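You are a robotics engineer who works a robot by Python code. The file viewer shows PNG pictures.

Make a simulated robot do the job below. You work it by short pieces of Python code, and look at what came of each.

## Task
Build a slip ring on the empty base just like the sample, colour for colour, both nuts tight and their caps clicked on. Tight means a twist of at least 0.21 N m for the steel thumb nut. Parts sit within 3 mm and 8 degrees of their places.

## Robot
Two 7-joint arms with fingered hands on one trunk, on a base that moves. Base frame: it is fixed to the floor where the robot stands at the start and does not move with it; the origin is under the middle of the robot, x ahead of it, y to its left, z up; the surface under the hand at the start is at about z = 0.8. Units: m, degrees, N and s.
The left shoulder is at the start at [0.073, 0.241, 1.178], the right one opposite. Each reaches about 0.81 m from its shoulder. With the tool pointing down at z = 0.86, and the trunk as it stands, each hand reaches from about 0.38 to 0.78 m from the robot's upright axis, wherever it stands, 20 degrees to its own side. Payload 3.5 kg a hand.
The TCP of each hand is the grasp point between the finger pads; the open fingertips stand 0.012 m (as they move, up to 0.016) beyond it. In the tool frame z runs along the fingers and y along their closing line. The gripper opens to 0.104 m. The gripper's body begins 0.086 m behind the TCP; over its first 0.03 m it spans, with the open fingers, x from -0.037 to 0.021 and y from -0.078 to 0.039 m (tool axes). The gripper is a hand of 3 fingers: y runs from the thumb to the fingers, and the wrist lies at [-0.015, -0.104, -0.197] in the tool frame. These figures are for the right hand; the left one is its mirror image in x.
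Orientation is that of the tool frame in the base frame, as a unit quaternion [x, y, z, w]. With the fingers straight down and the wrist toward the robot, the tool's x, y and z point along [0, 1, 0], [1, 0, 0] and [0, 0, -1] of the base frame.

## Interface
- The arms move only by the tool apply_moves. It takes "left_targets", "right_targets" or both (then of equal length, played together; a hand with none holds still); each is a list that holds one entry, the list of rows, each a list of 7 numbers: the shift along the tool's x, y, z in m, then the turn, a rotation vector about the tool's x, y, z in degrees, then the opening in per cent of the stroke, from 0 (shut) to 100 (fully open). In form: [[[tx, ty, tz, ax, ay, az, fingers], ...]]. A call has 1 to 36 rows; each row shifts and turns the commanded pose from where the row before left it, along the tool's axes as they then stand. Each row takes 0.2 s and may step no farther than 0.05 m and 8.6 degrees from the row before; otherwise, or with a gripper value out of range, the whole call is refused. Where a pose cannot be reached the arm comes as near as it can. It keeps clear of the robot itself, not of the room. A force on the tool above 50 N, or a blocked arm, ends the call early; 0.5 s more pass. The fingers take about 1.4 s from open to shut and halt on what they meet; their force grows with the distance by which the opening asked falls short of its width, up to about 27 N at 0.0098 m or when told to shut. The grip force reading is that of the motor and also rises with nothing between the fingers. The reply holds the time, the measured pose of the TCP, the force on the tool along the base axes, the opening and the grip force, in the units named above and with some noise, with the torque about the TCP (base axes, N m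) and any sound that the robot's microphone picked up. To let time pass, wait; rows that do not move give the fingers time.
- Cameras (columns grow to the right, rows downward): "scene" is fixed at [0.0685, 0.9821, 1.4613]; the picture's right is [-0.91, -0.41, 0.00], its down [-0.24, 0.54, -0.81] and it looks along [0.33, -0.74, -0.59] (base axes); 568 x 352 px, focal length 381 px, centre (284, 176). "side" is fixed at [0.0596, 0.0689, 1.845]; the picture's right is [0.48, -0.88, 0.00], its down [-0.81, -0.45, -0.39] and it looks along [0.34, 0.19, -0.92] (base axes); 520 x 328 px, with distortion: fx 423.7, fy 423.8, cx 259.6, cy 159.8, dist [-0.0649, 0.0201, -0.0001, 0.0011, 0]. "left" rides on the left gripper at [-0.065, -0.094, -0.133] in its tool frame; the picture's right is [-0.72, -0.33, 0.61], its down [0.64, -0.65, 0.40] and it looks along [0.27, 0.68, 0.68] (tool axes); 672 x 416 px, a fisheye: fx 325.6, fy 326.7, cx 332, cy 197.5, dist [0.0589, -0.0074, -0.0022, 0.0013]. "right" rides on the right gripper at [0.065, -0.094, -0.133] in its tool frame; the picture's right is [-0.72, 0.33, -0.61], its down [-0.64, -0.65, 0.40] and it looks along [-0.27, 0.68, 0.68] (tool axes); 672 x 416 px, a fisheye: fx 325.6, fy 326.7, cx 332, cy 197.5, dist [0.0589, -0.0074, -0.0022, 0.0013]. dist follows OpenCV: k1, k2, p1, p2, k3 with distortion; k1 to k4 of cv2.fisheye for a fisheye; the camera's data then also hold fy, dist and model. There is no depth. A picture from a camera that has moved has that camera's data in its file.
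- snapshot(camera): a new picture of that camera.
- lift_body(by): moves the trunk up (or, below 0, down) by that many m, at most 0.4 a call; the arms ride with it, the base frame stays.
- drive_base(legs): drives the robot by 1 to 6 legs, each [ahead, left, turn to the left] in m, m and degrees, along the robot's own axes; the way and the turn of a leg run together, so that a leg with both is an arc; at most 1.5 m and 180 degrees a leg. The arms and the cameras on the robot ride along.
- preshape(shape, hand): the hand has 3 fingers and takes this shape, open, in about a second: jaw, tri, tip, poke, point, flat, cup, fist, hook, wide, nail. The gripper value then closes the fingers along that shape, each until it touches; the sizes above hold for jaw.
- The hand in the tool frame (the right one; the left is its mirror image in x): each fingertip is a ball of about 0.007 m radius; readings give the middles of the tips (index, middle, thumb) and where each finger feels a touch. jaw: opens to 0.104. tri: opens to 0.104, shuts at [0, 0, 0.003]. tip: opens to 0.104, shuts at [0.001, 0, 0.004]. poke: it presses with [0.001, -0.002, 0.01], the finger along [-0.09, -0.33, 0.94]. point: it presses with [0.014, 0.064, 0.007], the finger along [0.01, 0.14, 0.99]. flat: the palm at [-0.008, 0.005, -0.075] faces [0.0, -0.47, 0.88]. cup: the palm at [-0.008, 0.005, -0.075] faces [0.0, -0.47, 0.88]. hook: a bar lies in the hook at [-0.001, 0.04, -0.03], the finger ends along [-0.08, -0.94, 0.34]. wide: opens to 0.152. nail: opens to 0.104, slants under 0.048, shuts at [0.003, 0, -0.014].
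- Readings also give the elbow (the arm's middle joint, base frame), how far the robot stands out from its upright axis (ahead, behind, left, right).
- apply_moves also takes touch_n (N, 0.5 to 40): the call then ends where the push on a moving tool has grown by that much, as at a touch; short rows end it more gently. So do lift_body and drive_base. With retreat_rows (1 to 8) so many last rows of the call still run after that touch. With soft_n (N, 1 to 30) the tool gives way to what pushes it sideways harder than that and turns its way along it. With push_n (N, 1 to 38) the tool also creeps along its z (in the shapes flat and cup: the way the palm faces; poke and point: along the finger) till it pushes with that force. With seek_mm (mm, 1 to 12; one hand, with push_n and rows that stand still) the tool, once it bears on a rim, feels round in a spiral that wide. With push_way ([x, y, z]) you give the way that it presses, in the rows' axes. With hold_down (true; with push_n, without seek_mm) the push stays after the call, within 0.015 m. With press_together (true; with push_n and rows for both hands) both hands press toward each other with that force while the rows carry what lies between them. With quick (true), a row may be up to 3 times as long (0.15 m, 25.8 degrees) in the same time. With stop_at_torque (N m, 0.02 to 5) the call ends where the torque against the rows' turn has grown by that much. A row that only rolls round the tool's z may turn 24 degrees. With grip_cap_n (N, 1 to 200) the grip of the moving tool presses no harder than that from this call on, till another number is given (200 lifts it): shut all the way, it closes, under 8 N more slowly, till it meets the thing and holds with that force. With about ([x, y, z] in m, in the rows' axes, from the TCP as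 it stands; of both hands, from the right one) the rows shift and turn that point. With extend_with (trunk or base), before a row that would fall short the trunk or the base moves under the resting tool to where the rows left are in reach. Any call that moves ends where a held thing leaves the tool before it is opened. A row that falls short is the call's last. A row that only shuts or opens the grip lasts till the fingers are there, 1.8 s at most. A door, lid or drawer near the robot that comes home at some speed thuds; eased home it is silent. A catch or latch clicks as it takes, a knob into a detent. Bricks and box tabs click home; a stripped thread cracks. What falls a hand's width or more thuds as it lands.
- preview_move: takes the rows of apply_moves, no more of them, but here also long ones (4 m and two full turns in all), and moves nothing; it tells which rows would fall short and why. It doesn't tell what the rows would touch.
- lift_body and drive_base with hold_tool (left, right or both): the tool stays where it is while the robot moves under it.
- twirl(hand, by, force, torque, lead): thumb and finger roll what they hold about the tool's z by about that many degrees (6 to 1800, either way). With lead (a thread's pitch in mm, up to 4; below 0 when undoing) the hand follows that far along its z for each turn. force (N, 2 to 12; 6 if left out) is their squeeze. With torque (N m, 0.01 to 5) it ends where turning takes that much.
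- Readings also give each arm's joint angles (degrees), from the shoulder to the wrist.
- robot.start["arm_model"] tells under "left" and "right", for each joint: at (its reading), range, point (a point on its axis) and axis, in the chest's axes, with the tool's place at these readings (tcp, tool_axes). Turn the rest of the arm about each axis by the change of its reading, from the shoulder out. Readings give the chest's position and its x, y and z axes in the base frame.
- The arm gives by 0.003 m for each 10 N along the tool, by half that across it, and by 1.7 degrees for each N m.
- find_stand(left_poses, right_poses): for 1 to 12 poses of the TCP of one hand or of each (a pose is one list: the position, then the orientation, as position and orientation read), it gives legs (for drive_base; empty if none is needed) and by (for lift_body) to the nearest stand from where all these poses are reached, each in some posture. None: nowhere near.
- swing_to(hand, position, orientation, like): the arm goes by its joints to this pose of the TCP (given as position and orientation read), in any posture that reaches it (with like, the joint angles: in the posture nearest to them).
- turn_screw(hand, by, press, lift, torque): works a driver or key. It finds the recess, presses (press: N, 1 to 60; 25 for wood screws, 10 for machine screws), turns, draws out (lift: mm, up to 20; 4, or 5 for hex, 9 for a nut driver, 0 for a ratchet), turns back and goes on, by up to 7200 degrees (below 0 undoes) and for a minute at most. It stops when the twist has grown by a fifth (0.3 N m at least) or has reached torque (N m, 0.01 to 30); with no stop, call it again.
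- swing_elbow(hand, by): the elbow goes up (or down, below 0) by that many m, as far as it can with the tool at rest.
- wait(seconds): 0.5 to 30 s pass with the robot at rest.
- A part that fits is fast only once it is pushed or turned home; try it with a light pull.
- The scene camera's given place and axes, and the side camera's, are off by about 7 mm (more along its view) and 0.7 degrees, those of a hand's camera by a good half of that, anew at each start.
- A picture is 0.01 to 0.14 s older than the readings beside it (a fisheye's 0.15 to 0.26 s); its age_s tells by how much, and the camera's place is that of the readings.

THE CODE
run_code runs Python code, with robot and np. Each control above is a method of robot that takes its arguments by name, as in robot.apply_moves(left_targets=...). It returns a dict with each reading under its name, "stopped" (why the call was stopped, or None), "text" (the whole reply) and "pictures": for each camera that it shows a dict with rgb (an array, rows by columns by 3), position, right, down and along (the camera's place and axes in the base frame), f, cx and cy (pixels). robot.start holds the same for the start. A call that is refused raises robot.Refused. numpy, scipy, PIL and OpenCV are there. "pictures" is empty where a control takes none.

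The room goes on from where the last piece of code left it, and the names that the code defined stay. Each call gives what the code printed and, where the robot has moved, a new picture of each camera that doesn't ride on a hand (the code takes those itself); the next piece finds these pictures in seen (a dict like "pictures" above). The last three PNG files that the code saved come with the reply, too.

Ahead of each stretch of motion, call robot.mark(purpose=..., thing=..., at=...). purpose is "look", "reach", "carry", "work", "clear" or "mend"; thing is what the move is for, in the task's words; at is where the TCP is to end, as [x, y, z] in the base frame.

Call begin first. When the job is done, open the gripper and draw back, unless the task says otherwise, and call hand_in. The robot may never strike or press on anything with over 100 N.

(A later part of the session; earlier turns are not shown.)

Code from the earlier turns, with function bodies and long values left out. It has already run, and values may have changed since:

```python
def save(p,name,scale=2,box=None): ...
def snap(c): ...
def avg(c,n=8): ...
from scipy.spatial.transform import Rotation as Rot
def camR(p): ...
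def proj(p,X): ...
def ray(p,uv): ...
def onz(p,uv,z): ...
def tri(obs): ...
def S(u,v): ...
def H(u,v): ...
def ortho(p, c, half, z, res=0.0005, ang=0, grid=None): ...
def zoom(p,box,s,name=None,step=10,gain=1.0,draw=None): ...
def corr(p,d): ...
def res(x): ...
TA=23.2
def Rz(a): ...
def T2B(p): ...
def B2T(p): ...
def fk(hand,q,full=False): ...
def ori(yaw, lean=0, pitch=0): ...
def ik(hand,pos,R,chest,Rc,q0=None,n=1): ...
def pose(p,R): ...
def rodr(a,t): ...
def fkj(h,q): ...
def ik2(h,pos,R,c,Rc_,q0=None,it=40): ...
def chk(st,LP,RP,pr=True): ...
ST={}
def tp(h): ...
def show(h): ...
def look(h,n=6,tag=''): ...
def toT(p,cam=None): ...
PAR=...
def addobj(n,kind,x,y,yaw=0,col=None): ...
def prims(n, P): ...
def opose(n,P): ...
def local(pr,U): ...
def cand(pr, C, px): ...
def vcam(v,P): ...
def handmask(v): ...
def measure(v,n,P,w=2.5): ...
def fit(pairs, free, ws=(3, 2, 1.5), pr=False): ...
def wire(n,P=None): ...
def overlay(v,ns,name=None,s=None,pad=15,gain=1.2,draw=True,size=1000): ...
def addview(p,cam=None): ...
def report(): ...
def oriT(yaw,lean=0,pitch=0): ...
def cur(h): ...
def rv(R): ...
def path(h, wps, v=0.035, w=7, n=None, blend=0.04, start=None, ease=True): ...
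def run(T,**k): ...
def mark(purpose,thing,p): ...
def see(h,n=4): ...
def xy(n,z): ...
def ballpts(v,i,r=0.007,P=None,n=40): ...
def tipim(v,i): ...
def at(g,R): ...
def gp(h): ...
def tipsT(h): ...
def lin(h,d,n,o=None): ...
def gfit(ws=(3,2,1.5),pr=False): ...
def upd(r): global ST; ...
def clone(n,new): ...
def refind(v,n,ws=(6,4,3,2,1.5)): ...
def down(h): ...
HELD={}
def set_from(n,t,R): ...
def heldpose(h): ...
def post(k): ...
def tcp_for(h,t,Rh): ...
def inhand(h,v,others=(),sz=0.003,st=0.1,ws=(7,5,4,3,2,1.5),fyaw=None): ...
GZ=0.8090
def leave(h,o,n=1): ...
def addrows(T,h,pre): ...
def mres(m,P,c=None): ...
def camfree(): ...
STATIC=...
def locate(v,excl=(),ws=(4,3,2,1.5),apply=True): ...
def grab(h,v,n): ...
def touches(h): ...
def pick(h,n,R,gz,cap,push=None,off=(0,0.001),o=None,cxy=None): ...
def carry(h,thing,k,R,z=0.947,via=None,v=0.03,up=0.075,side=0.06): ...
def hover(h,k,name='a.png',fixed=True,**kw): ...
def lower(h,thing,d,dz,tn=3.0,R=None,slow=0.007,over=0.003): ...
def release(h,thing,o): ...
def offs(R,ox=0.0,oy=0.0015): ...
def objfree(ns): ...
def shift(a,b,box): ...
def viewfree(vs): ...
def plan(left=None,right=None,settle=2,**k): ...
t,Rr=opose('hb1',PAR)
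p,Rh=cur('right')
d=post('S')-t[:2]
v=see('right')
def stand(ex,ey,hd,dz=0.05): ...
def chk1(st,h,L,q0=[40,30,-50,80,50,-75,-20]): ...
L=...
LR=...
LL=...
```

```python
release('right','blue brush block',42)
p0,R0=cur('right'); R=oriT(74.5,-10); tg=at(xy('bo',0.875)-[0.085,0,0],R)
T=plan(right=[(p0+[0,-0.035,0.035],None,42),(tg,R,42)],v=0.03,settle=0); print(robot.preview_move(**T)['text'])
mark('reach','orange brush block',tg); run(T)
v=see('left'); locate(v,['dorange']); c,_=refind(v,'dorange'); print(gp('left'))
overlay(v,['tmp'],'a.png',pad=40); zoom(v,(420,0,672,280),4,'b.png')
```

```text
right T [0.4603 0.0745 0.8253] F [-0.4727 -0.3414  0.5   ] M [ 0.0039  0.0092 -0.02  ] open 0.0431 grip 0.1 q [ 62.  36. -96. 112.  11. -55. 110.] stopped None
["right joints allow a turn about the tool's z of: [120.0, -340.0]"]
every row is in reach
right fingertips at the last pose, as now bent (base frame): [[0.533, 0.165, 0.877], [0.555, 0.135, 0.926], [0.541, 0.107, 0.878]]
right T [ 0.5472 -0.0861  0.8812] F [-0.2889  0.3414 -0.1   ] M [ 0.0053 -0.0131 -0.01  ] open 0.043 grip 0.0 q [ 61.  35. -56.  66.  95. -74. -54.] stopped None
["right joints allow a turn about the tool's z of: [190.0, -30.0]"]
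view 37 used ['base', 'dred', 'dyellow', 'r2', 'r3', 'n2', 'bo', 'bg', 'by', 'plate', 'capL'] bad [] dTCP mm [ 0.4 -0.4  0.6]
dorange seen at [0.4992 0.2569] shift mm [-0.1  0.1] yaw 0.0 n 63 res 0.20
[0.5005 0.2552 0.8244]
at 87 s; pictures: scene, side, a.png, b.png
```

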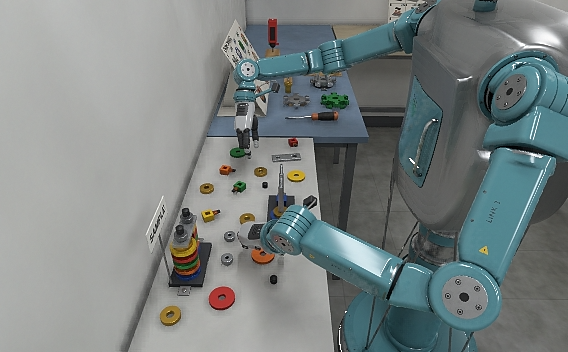

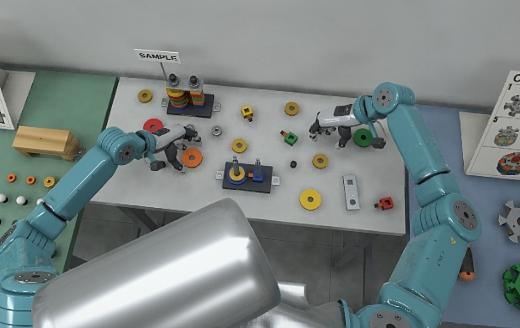

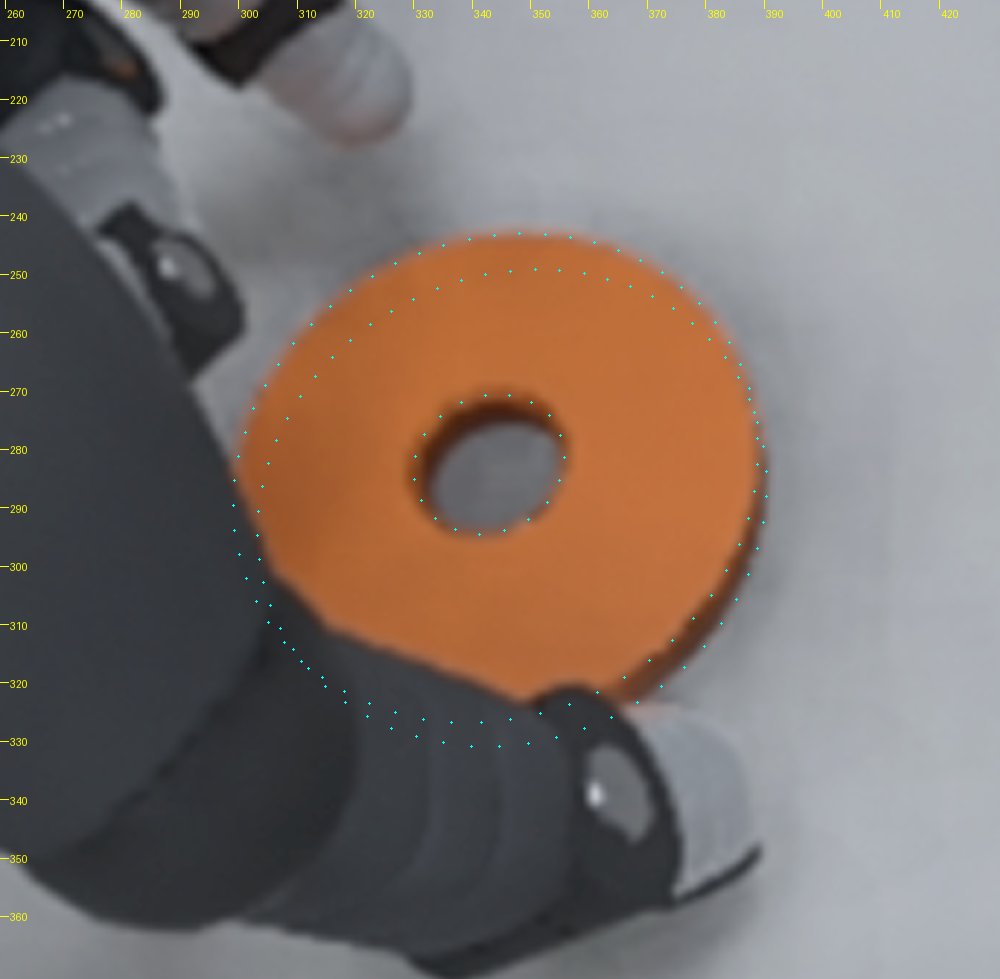

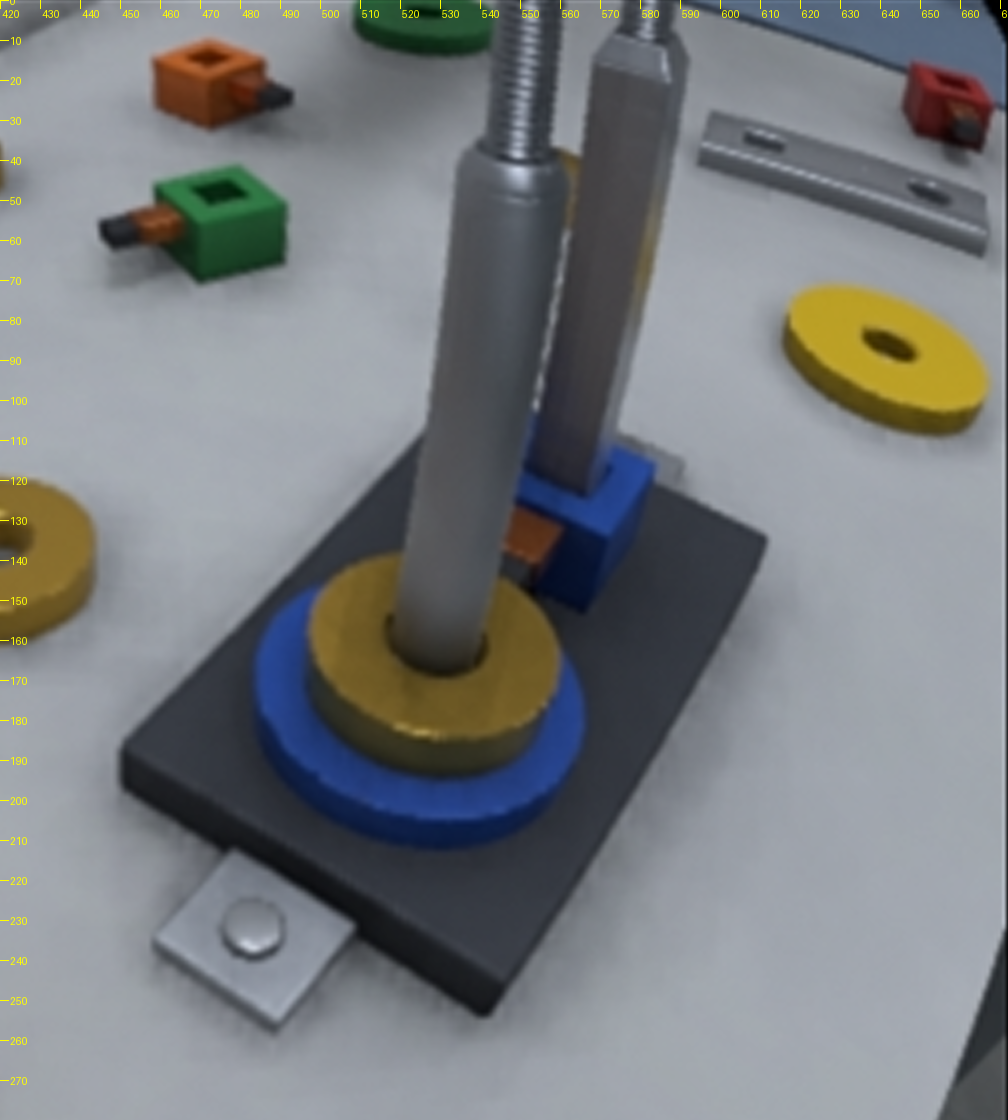

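```python
def pick(h,n,R,gz,cap,push=None,off=(0,0.001),o=None,cxy=None):
    g=np.r_[(xy(n,0)[:2] if cxy is None else cxy)+off,gz]; tg=at(g,R); p0=cur(h)[0]
    print('shift',((tg-p0)*1000).round(1))
    rows=path(h,[(np.r_[tg[:2],p0[2]-0.4*(p0[2]-tg[2])],R,o),(tg,R,o)],v=0.006,blend=0.003)[0]; z=[0]*6+[rows[-1][6]]
    if push:
        run({h+'_targets':[rows]}); run({h+'_targets':[[z,z,[0]*7]]},push_n=push,push_way=down(h),grip_cap_n=cap)
    else: run({h+'_targets':[rows+[z,[0]*7]]},grip_cap_n=cap)
    touches(h); v=see(h); locate(v,[n]); print('G',gp(h)); grab(h,v,n); return v
R=oriT(-20,25); mark('reach','orange disc',at([*c,0.808],R))
v=pick('left','dorange',R,0.8083,6,push=2.5,off=offs(R,0.0005),cxy=c,o=63)
overlay(v,['hleft'],'a.png',pad=30)
```

```text
shift [  0.3   1.7 -16.1]
left T [0.4991 0.2584 0.8136] F [-0.6171 -0.1707  1.2   ] M [ 0.0223  0.0013 -0.02  ] open 0.0671 grip 0.0 q [ 27.  37. -37.  95.  57. -50.  15.] stopped None
["left joints allow a turn about the tool's z of: [90.0, -160.0]"]
left T [0.4994 0.2581 0.8138] F [-0.4202 -0.4727  2.8   ] M [-0.021  -0.0236  0.03  ] open 0.0589 grip 0.0 q [ 27.  37. -37.  95.  57. -50.  15.] stopped None
["left joints allow a turn about the tool's z of: [90.0, -160.0]"]
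touch [[0.0056, 0.0365, 0.0114], None, [0.0044, -0.0389, 0.0106]] tips [[0.0005, 0.035, 0.0042], [0.0086, -0.0043, -0.0468], [0.0003, -0.0361, 0.003]]
view 38 used ['base', 'dyellow', 'r2', 'r3', 'n2', 'bg', 'by', 'plate', 'capL'] bad [] dTCP mm [-0.7 -0.5  0.2]
G [0.4981 0.2559 0.81  ]
dorange seen at [0.4979 0.2574] shift mm [-1.3  0.6] yaw 0.0 n 63 res 0.35
in hand [ 0.0052 -0.0006  0.0124]
at 90 s; pictures: scene, side, a.png
```

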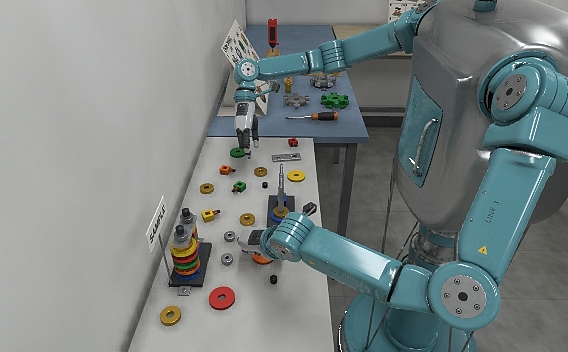

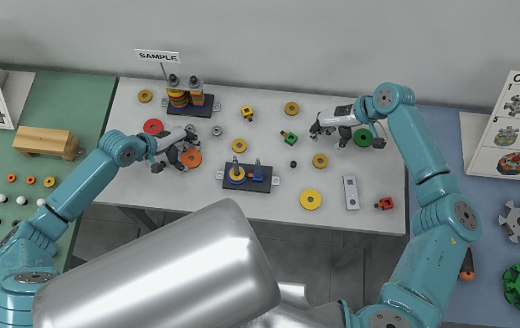

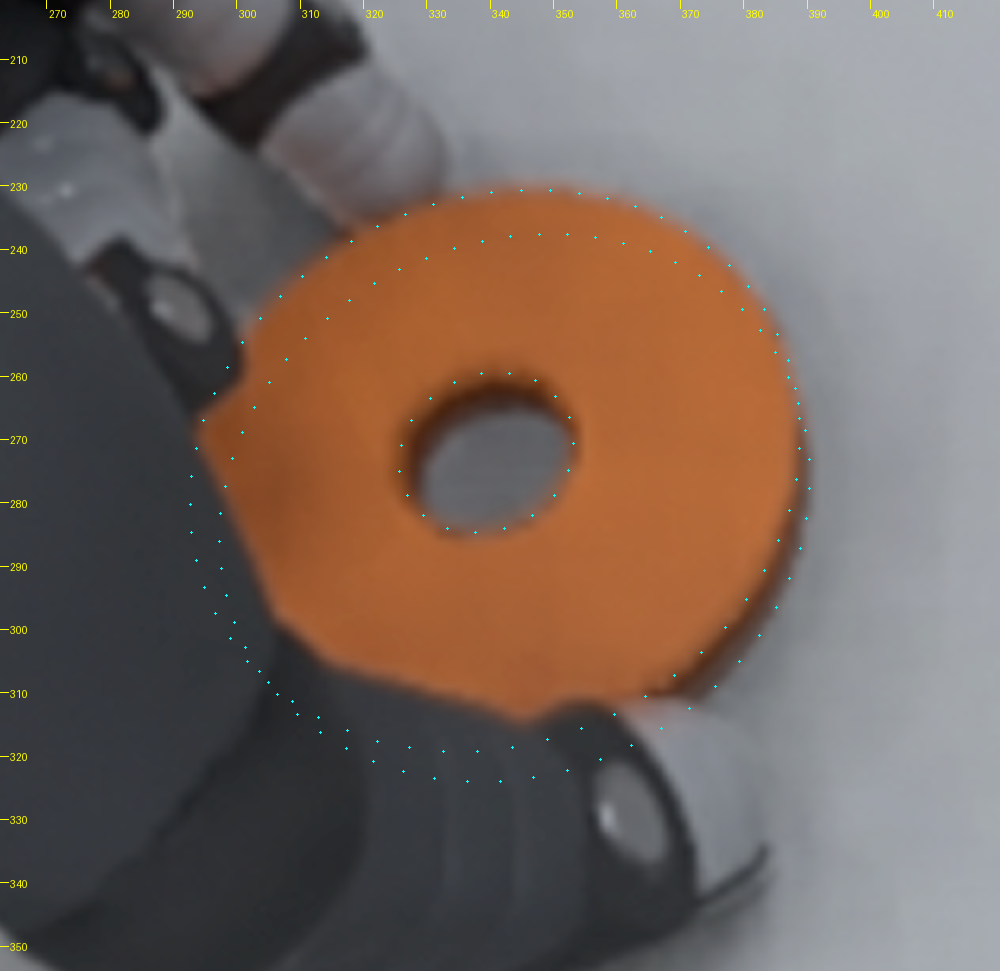

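```python
run({'left_targets':[[[0]*7,[0]*7,[0]*7]]},push_n=2,push_way=down('left'),grip_cap_n=8)
touches('left'); v=see('left'); locate(v); print(gp('left')); grab('left',v,'dorange'); overlay(v,['hleft'],'a.png',pad=30)
```

```text
left T [0.4995 0.2594 0.8129] F [-0.0394 -0.0919  1.2   ] M [-0.0236  0.021  -0.01  ] open 0.0458 grip 8.2 q [ 28.  36. -37.  95.  57. -50.  15.] stopped None
["left joints allow a turn about the tool's z of: [90.0, -160.0]"]
touch [[-0.0003, 0.0257, 0.0043], None, [0.001, -0.0269, 0.0047]] tips [[-0.0008, 0.0293, 0.0045], [0.0083, -0.004, -0.0535], [-0.0007, -0.0322, 0.0022]]
view 39 used ['base', 'dyellow', 'r2', 'r3', 'n2', 'bg', 'by', 'plate', 'capL'] bad [] dTCP mm [-0.6 -0.4  0.3]
[0.4983 0.2572 0.8091]
dorange seen at [0.4967 0.2578] shift mm [-2.6  0.9] yaw 0.0 n 61 res 0.36
in hand [ 0.0035 -0.0017  0.0122]
at 91 s; pictures: scene, side, a.png
```

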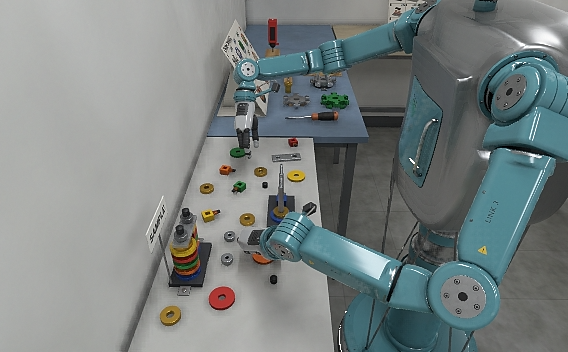

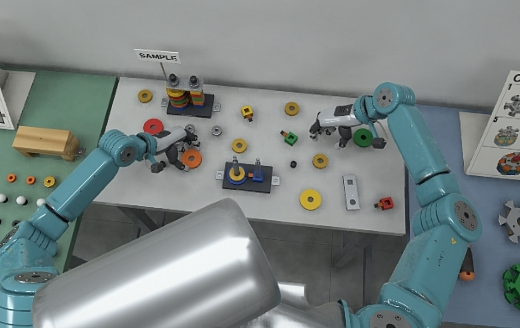

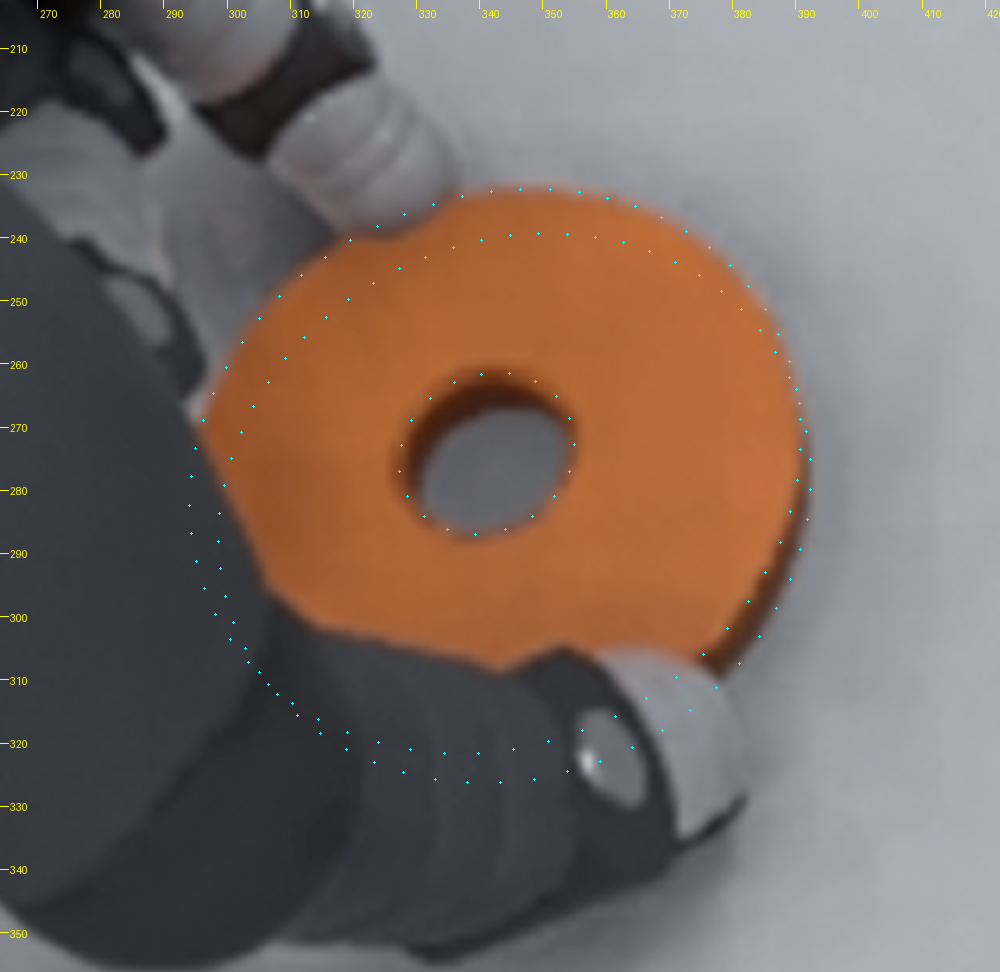

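```python
run(carry('left','orange disc','R',oriT(-20,25),z=0.951,up=0.085))
v,d,t=hover('left','R',sz=0.003)
vsc=addview(avg('scene',4),'scene'); vsd=addview(avg('side',4),'side'); t,_=inhand('left',v,[vsc,vsd],ws=(3,2,1.5)); d=post('R')-t[:2]; print(d*1000)
```

```text
left T [0.4622 0.1316 0.9632] F [ 0.2363 -0.9717 -0.8   ] M [-0.0118 -0.0276  0.01  ] open 0.0383 grip 3.0 q [ 41.  25. -43. 118.  41. -78.  47.] stopped None
["left joints allow a turn about the tool's z of: [200.0, -120.0]"]
touch [[-0.0001, 0.0208, 0.0056], None, [0.0038, -0.0308, 0.0112]] tips [[-0.0003, 0.026, 0.0035], [0.0089, -0.0033, -0.0565], [-0.0012, -0.029, 0.0032]]
view 40 used ['base', 'dred', 'dyellow', 'r3', 'r4', 'n1', 'bo', 'bg', 'plate', 'capR'] bad ['r2'] dTCP mm [-0.  -0.4 -0.5]
held [0.4549 0.1324 0.9498] tilt/yaw [-0.8 -6.8 -0. ] sd [0.6, 0.3, 1.0, 23.7, 22.3] [(57, 0.15)]
post - part mm [ 3.8 -1.8]
held [0.4557 0.132  0.9484] tilt/yaw [-0.9 -8.1 -0. ] sd [0.3, 0.2, 0.5, 20.1, 18.7] [(56, 0.14), (35, 0.22), (34, 0.21)]
[ 3.0084 -1.3704]
at 94 s; pictures: scene, side, a.png
```

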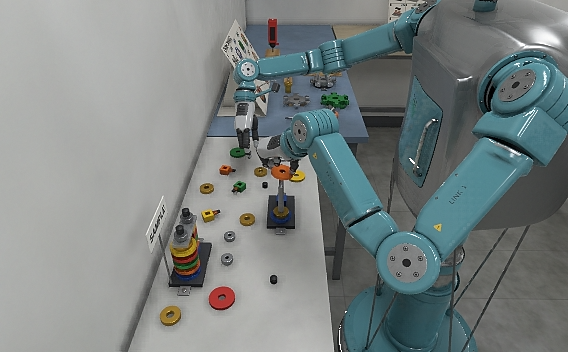

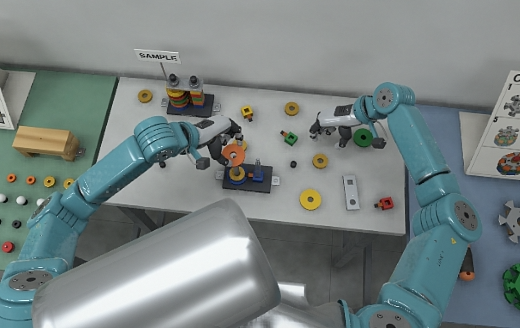

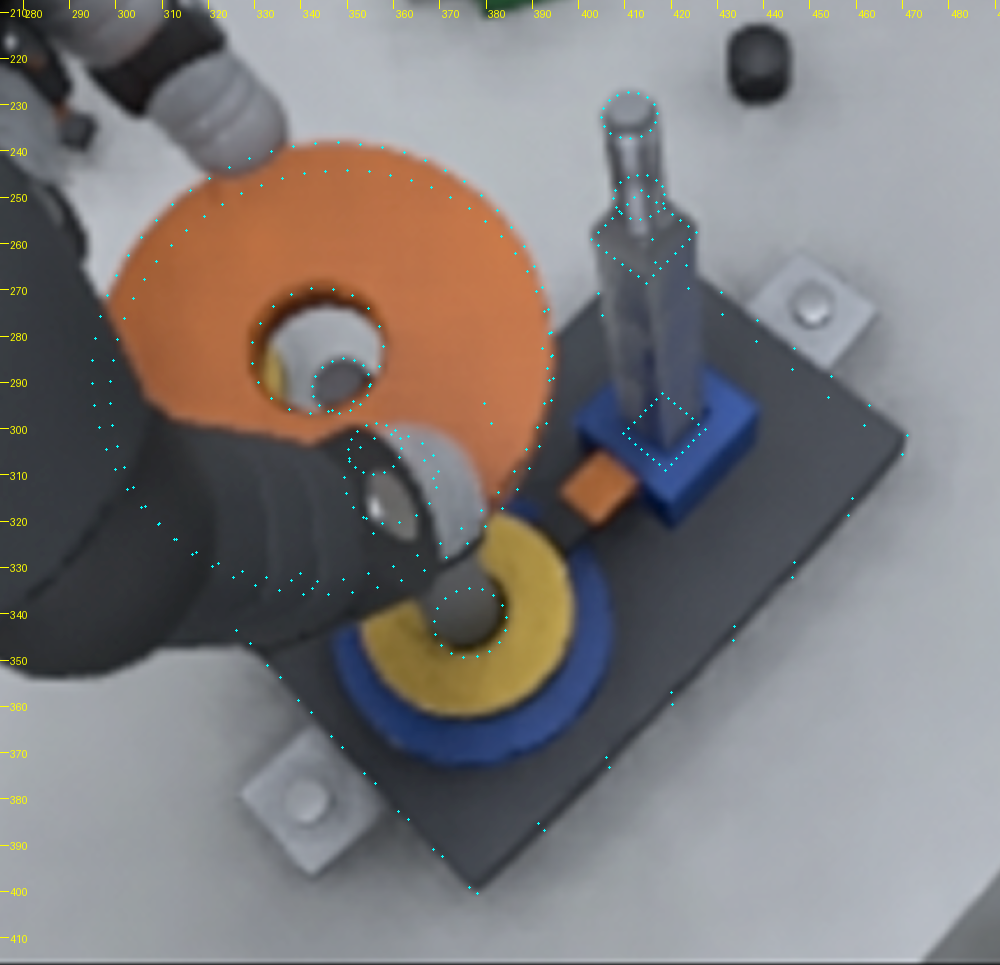

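```python
Rn=Rot.from_euler('y',4,degrees=True).as_matrix()@cur('left')[1]
lower('left','orange disc',np.array([0.0033,-0.0014]),t[2]-(0.8125+0.018),tn=3.5,R=Rn)
```

```text
left T [0.4659 0.1305 0.8463] F [ 0.8141 -0.8929  1.3   ] M [0.0039 0.0092 0.03  ] open 0.0377 grip 5.8 q [ 32.  24. -47. 103.  38. -62.  38.] stopped stopped in row 30 (left hand): the force on the tool changed by as much as was asked; the commanded pose now lies on the row's line, as far along as the tool got
["left joints allow a turn about the tool's z of: [120.0, -80.0]", "stopped in row 30 (left hand): the force on the tool changed by as much as was asked; the commanded pose now lies on the row's line, as far along as the tool got"]
touch [[0.0002, 0.021, 0.0054], None, [0.0042, -0.0302, 0.0112]] tips [[-0.0003, 0.026, 0.0035], [0.0088, -0.0028, -0.058], [0.0003, -0.0286, 0.0026]]
part at [0.4584 0.1314 0.8325]
at 101 s; pictures: scene, side
```

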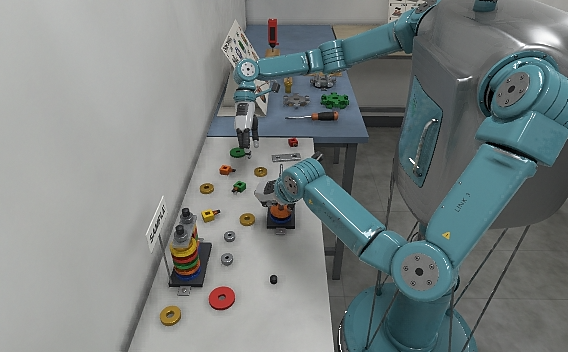

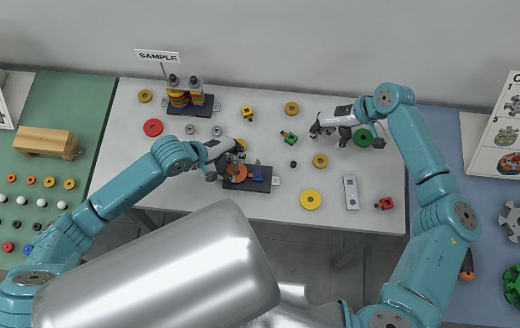

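```python
release('left','orange disc',62)
p0,R0=cur('left'); R=oriT(-40,25); tg=at(xy('r2',GZ+0.016),R)
mark('reach','brass ring',tg)
run(plan(left=[(p0+[0.003,0.06,0.03],oriT(-25,25),58),(tg+[-0.012,0.04,0.03],R,53),(tg,R,52)],v=0.026,blend=0.03))
v=see('left'); locate(v,['r2']); c,_=refind(v,'r2'); print(gp('left'))
zoom(v,(200,50,672,416),2.8,'a.png',draw=[proj(vcam(v,PAR),wire('tmp'))])
```

```text
left T [0.4657 0.1307 0.8458] F [0.1707 0.906  0.4   ] M [-0.0131 -0.0053  0.01  ] open 0.0654 grip 0.1 q [ 32.  24. -47. 103.  38. -62.  38.] stopped None
["left joints allow a turn about the tool's z of: [120.0, -80.0]"]
left T [0.5474 0.137  0.8288] F [ 0.8403 -0.5778 -0.2   ] M [ 0.0276 -0.0118 -0.02  ] open 0.0544 grip 0.1 q [ 48.  17. -48.  69.  69. -56.  -7.] stopped None
["left joints allow a turn about the tool's z of: [40.0, -120.0]"]
view 43 used ['base', 'dgreen', 'dyellow', 'r3', 'r4', 'n2', 'bo', 'bg', 'br', 'plate', 'capR'] bad [] dTCP mm [-1.5 -0.9  0.5]
r2 seen at [0.5463 0.1358] shift mm [ 0.  -0.2] yaw 0.0 n 73 res 0.19
[0.5447 0.1347 0.8252]
at 105 s; pictures: scene, side, a.png
```

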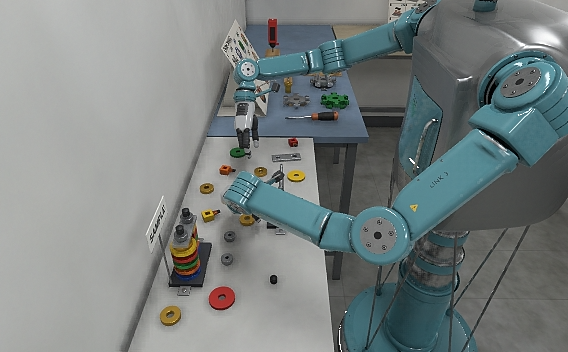

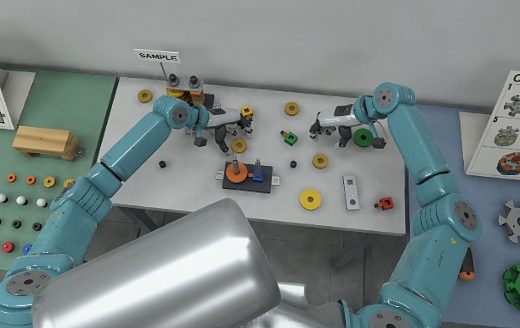

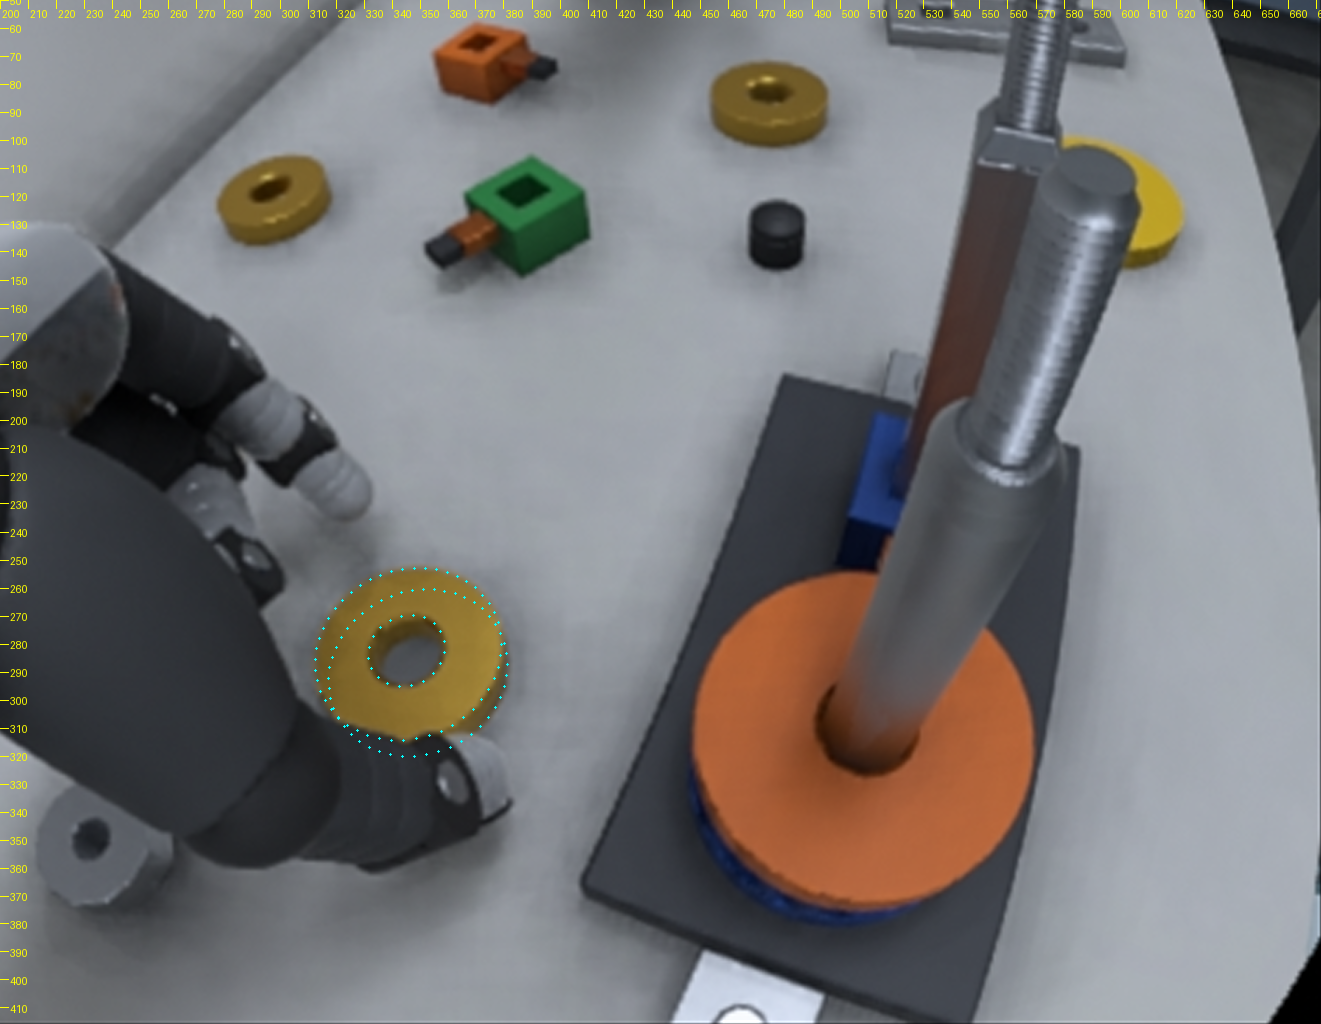

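```python
R=oriT(-40,25); mark('reach','brass ring',at([*c,0.808],R))
v=pick('left','r2',R,0.8083,8,push=2.5,off=offs(R,0.0),cxy=c,o=50)
assert ST['left_gripper_force']>5
run(carry('left','brass ring','R',oriT(-25,25),up=0.14,side=0.04))
v,d,t=hover('left','R',sz=0.002)
```

```text
shift [  2.7   0.2 -16.9]
left T [0.5501 0.1366 0.8118] F [-0.1707 -0.1444  1.9   ] M [0.0512 0.0433 0.    ] open 0.0519 grip 0.0 q [ 48.  15. -48.  64.  69. -54. -10.] stopped None
["left joints allow a turn about the tool's z of: [30.0, -110.0]"]
left T [0.55   0.1366 0.8118] F [-0.1576 -0.3677  2.3   ] M [-0.0079 -0.0184 -0.02  ] open 0.0399 grip 0.1 q [ 48.  15. -48.  64.  69. -54. -10.] stopped None
["left joints allow a turn about the tool's z of: [30.0, -110.0]"]
touch [[0.0053, 0.0279, 0.0118], None, [0.0036, -0.0283, 0.01]] tips [[0.0001, 0.0261, 0.004], [0.0085, -0.0046, -0.0467], [-0.0007, -0.0274, 0.0033]]
view 44 used ['base', 'dgreen', 'dyellow', 'r3', 'r4', 'n2', 'bo', 'bg', 'br', 'plate', 'capR'] bad [] dTCP mm [ 0.2 -1.2  0.5]
G [0.549  0.134  0.8082]
r2 seen at [0.5462 0.1357] shift mm [-0.  -0.4] yaw 0.0 n 65 res 0.24
in hand [ 0.0029 -0.0033  0.0115]
Traceback (most recent call last):
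  File "code54", line 4, in <module>
    assert ST['left_gripper_force']>5
           ^^^^^^^^^^^^^^^^^^^^^^^^^^
AssertionError
at 107 s; pictures: scene, side
```

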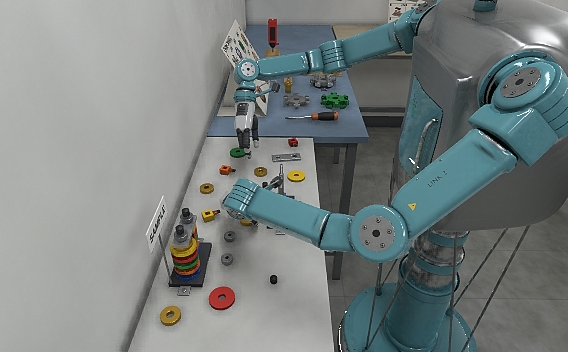

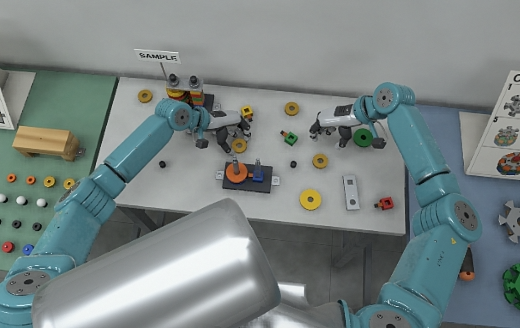

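```python
def pick(h,n,R,gz,cap,push=None,off=(0,0.001),o=None,cxy=None):
    g=np.r_[(xy(n,0)[:2] if cxy is None else cxy)+off,gz]; tg=at(g,R); p0=cur(h)[0]
    print('shift',((tg-p0)*1000).round(1))
    rows=path(h,[(np.r_[tg[:2],p0[2]-0.4*(p0[2]-tg[2])],R,o),(tg,R,o)],v=0.006,blend=0.003)[0]; z=[0]*6+[rows[-1][6]]
    if push:
        run({h+'_targets':[rows]}); run({h+'_targets':[[z]+[[0]*7]*5]},push_n=push,push_way=down(h),grip_cap_n=cap)
    else: run({h+'_targets':[rows+[z,[0]*7,[0]*7]]},grip_cap_n=cap)
    touches(h); v=see(h); locate(v,[n]); print('G',gp(h)); grab(h,v,n); return v
run({'left_targets':[[[0]*7]*3]},push_n=2,push_way=down('left'),grip_cap_n=8)
touches('left'); v=see('left'); locate(v); print(gp('left')); grab('left',v,'r2')
assert ST['left_gripper_force']>5
run(carry('left','brass ring','R',oriT(-25,25),up=0.14,side=0.04))
v,d,t=hover('left','R',sz=0.002)
```

```text
left T [0.5498 0.1369 0.8116] F [-0.906   0.1707  2.6   ] M [0.0079 0.0184 0.02  ] open 0.0346 grip 8.4 q [ 48.  15. -48.  64.  69. -54. -10.] stopped None
["left joints allow a turn about the tool's z of: [30.0, -110.0]"]
touch [[-0.0001, 0.019, 0.0049], None, [0.0017, -0.021, 0.0037]] tips [[0.0, 0.023, 0.0037], [0.0087, -0.0045, -0.0531], [-0.0007, -0.0261, 0.0035]]
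view 45 used ['base', 'dgreen', 'dyellow', 'r3', 'r4', 'n2', 'bo', 'bg', 'br', 'plate', 'capR'] bad [] dTCP mm [ 0.2 -1.1  0.5]
[0.5488 0.1343 0.808 ]
r2 seen at [0.5458 0.1365] shift mm [-0.5  0.4] yaw 0.0 n 61 res 0.27
in hand [ 0.003  -0.0037  0.0113]
left T [0.4631 0.1328 0.9584] F [-0.5121 -0.4333 -0.5   ] M [0.0394 0.0158 0.    ] open 0.0339 grip 7.9 q [ 45.  29. -47. 116.  47. -72.  44.] stopped None
["left joints allow a turn about the tool's z of: [190.0, -140.0]"]
touch [[-0.0006, 0.0191, 0.0038], None, [0.0004, -0.0197, 0.0034]] tips [[0.0, 0.023, 0.0037], [0.0091, -0.0015, -0.0592], [0.0003, -0.0258, 0.003]]
view 46 used ['base', 'dyellow', 'r3', 'r4', 'n1', 'bo', 'bg', 'plate', 'capR'] bad [] dTCP mm [-0.1 -1.2 -0.7]
held [0.459  0.1306 0.9459] tilt/yaw [-0.7 -0.4 14.2] sd [0.6, 0.3, 1.0, 20.0, 21.5] [(64, 0.13)]
post - part mm [-0.3  0. ]
at 111 s; pictures: scene, side, a.png
```

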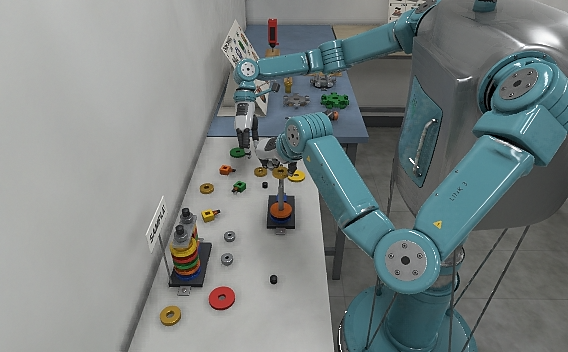

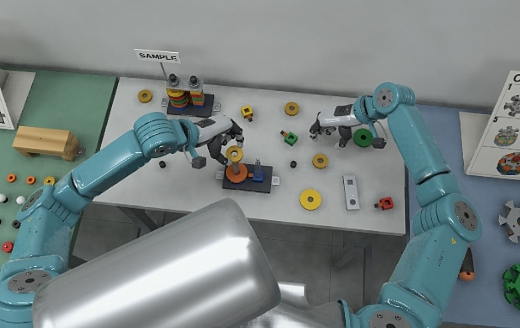

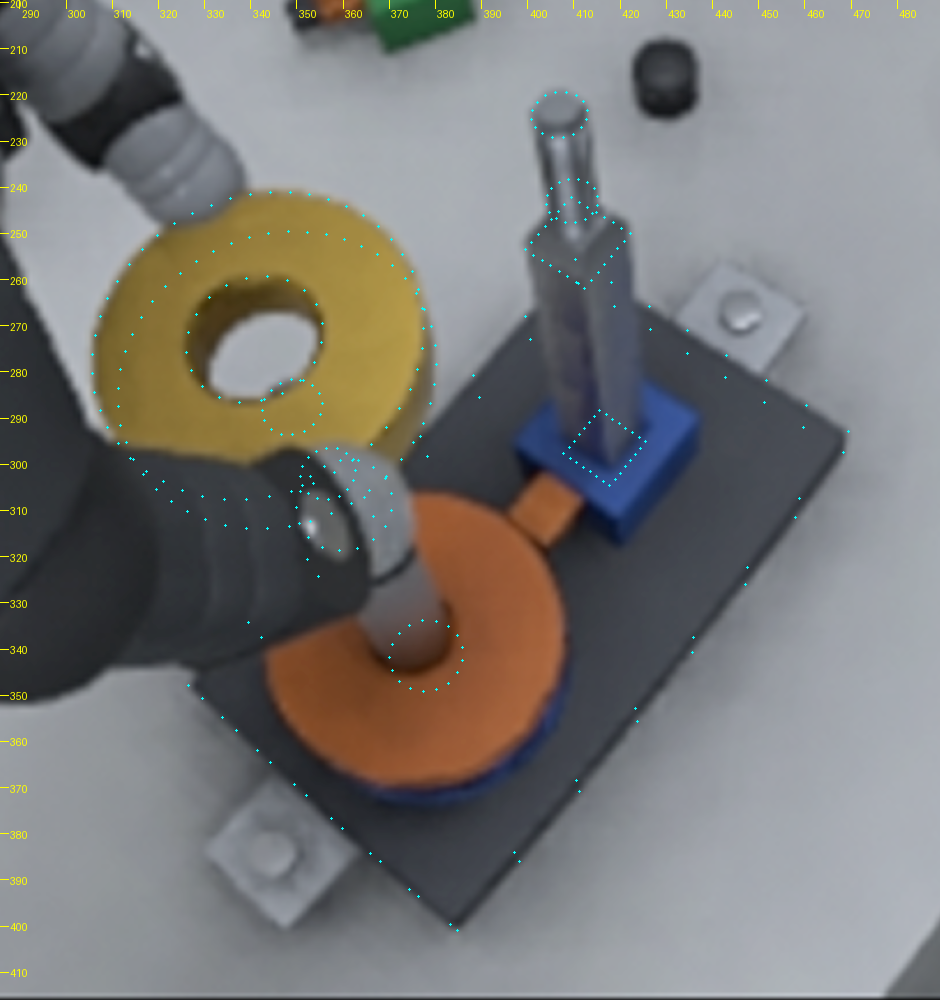

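```python
lower('left','brass ring',d+[0,0.0003],t[2]-(0.8125+0.026),tn=4)
z=heldpose('left')[0][2]
assert abs(z-0.839)<0.003
release('left','brass ring',50)
p0,R0=cur('left'); R=oriT(10,22); tg=np.array([0.47,0.36,0.885])
mark('clear','brass ring',tg)
run(plan(left=[(p0+[0.005,0.04,0.03],None,52),(tg,R,52)],v=0.032,blend=0.025,settle=0))
```

```text
left T [0.4623 0.1321 0.8505] F [-0.2363  0.9717  1.2   ] M [ 0.0079  0.0184 -0.03  ] open 0.034 grip 8.0 q [ 35.  28. -51. 105.  41. -57.  36.] stopped stopped in row 28 (left hand): the force on the tool changed by as much as was asked; the commanded pose now lies on the row's line, as far along as the tool got
["left joints allow a turn about the tool's z of: [140.0, -80.0]", "stopped in row 28 (left hand): the force on the tool changed by as much as was asked; the commanded pose now lies on the row's line, as far along as the tool got"]
touch [[0.0, 0.0189, 0.0042], None, [-0.0009, -0.0199, 0.0025]] tips [[0.0, 0.023, 0.0037], [0.0091, -0.0015, -0.0592], [-0.0009, -0.0259, 0.0033]]
part at [0.4584 0.1311 0.8388]
left T [0.4617 0.1319 0.852 ] F [-0.2364 -0.5515 -0.2   ] M [ 0.0184 -0.0079  0.02  ] open 0.0513 grip 0.0 q [ 35.  28. -51. 105.  41. -57.  36.] stopped None
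["left joints allow a turn about the tool's z of: [140.0, -80.0]"]
left T [0.4708 0.3609 0.8832] F [0.5384 0.7484 0.5   ] M [ 0.0079  0.0184 -0.01  ] open 0.0535 grip 0.0 q [ 15.  56. -27. 122.  34. -57.  63.] stopped None
["left joints allow a turn about the tool's z of: [30.0, -120.0]"]
at 121 s; pictures: scene, side
```

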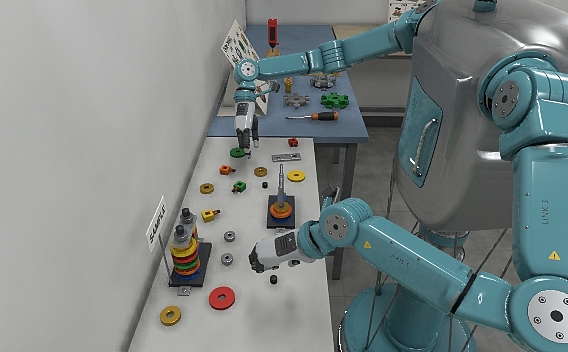

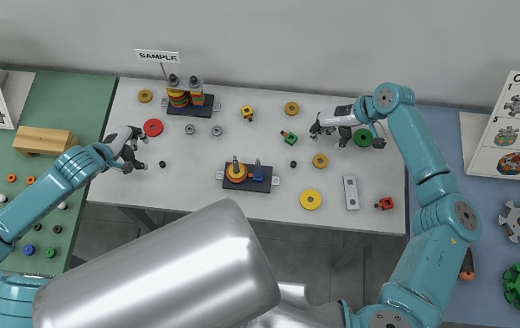

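```python
R=oriT(74.5,-10); tg=at(xy('bo',0.832),R); mark('reach','orange brush block',tg)
r=upd(robot.drive_base(legs=[[0.085,0,0]])); show('right'); show('left'); print(r['robot x, y, heading'])
T=plan(right=[(tg,R,42)],v=0.018); pv=robot.preview_move(**T)['text']; print(pv)
assert 'every row is in reach' in pv
run(T); v=see('right'); locate(v,['bo']); c,yw=refind(v,'bo'); print(gp('right'))
zoom(v,(0,50,450,416),2.8,'a.png',draw=[proj(vcam(v,PAR),wire(n)) for n in STATIC])
```

```text
right T [ 0.6334 -0.0869  0.8814] F [ 0.5909 -0.906   0.8   ] M [0.0118 0.0276 0.    ] open 0.043 grip 0.1 q [ 61.  35. -56.  66.  95. -74. -54.] stopped None
left T [0.5576 0.3597 0.8822] F [ 0.6959 -0.4071  1.1   ] M [0.0302 0.0197 0.02  ] open 0.0534 grip 0.1 q [ 15.  56. -27. 122.  34. -58.  63.] stopped None
[0.052, 0.145, 23.2]
every row is in reach
right fingertips at the last pose, as now bent (base frame): [[0.61, 0.2, 0.832], [0.632, 0.17, 0.881], [0.619, 0.142, 0.833]]
right T [ 0.635  -0.0848  0.8369] F [ 0.4202 -0.2889  0.3   ] M [-0.0236  0.021   0.04  ] open 0.043 grip 0.1 q [ 58.  32. -56.  60.  94. -71. -60.] stopped None
["right joints allow a turn about the tool's z of: [180.0, -20.0]"]
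view 47 used ['base', 'r3', 'r4', 'n2', 'bg', 'by', 'capR'] bad [] dTCP mm [-1.3  0.2 -0.2]
bo seen at [ 0.6325 -0.0851] shift mm [ 0.  -0.1] yaw 74.4 n 87 res 0.25
[ 0.633  -0.0844  0.8322]
at 124 s; pictures: scene, side, a.png
```

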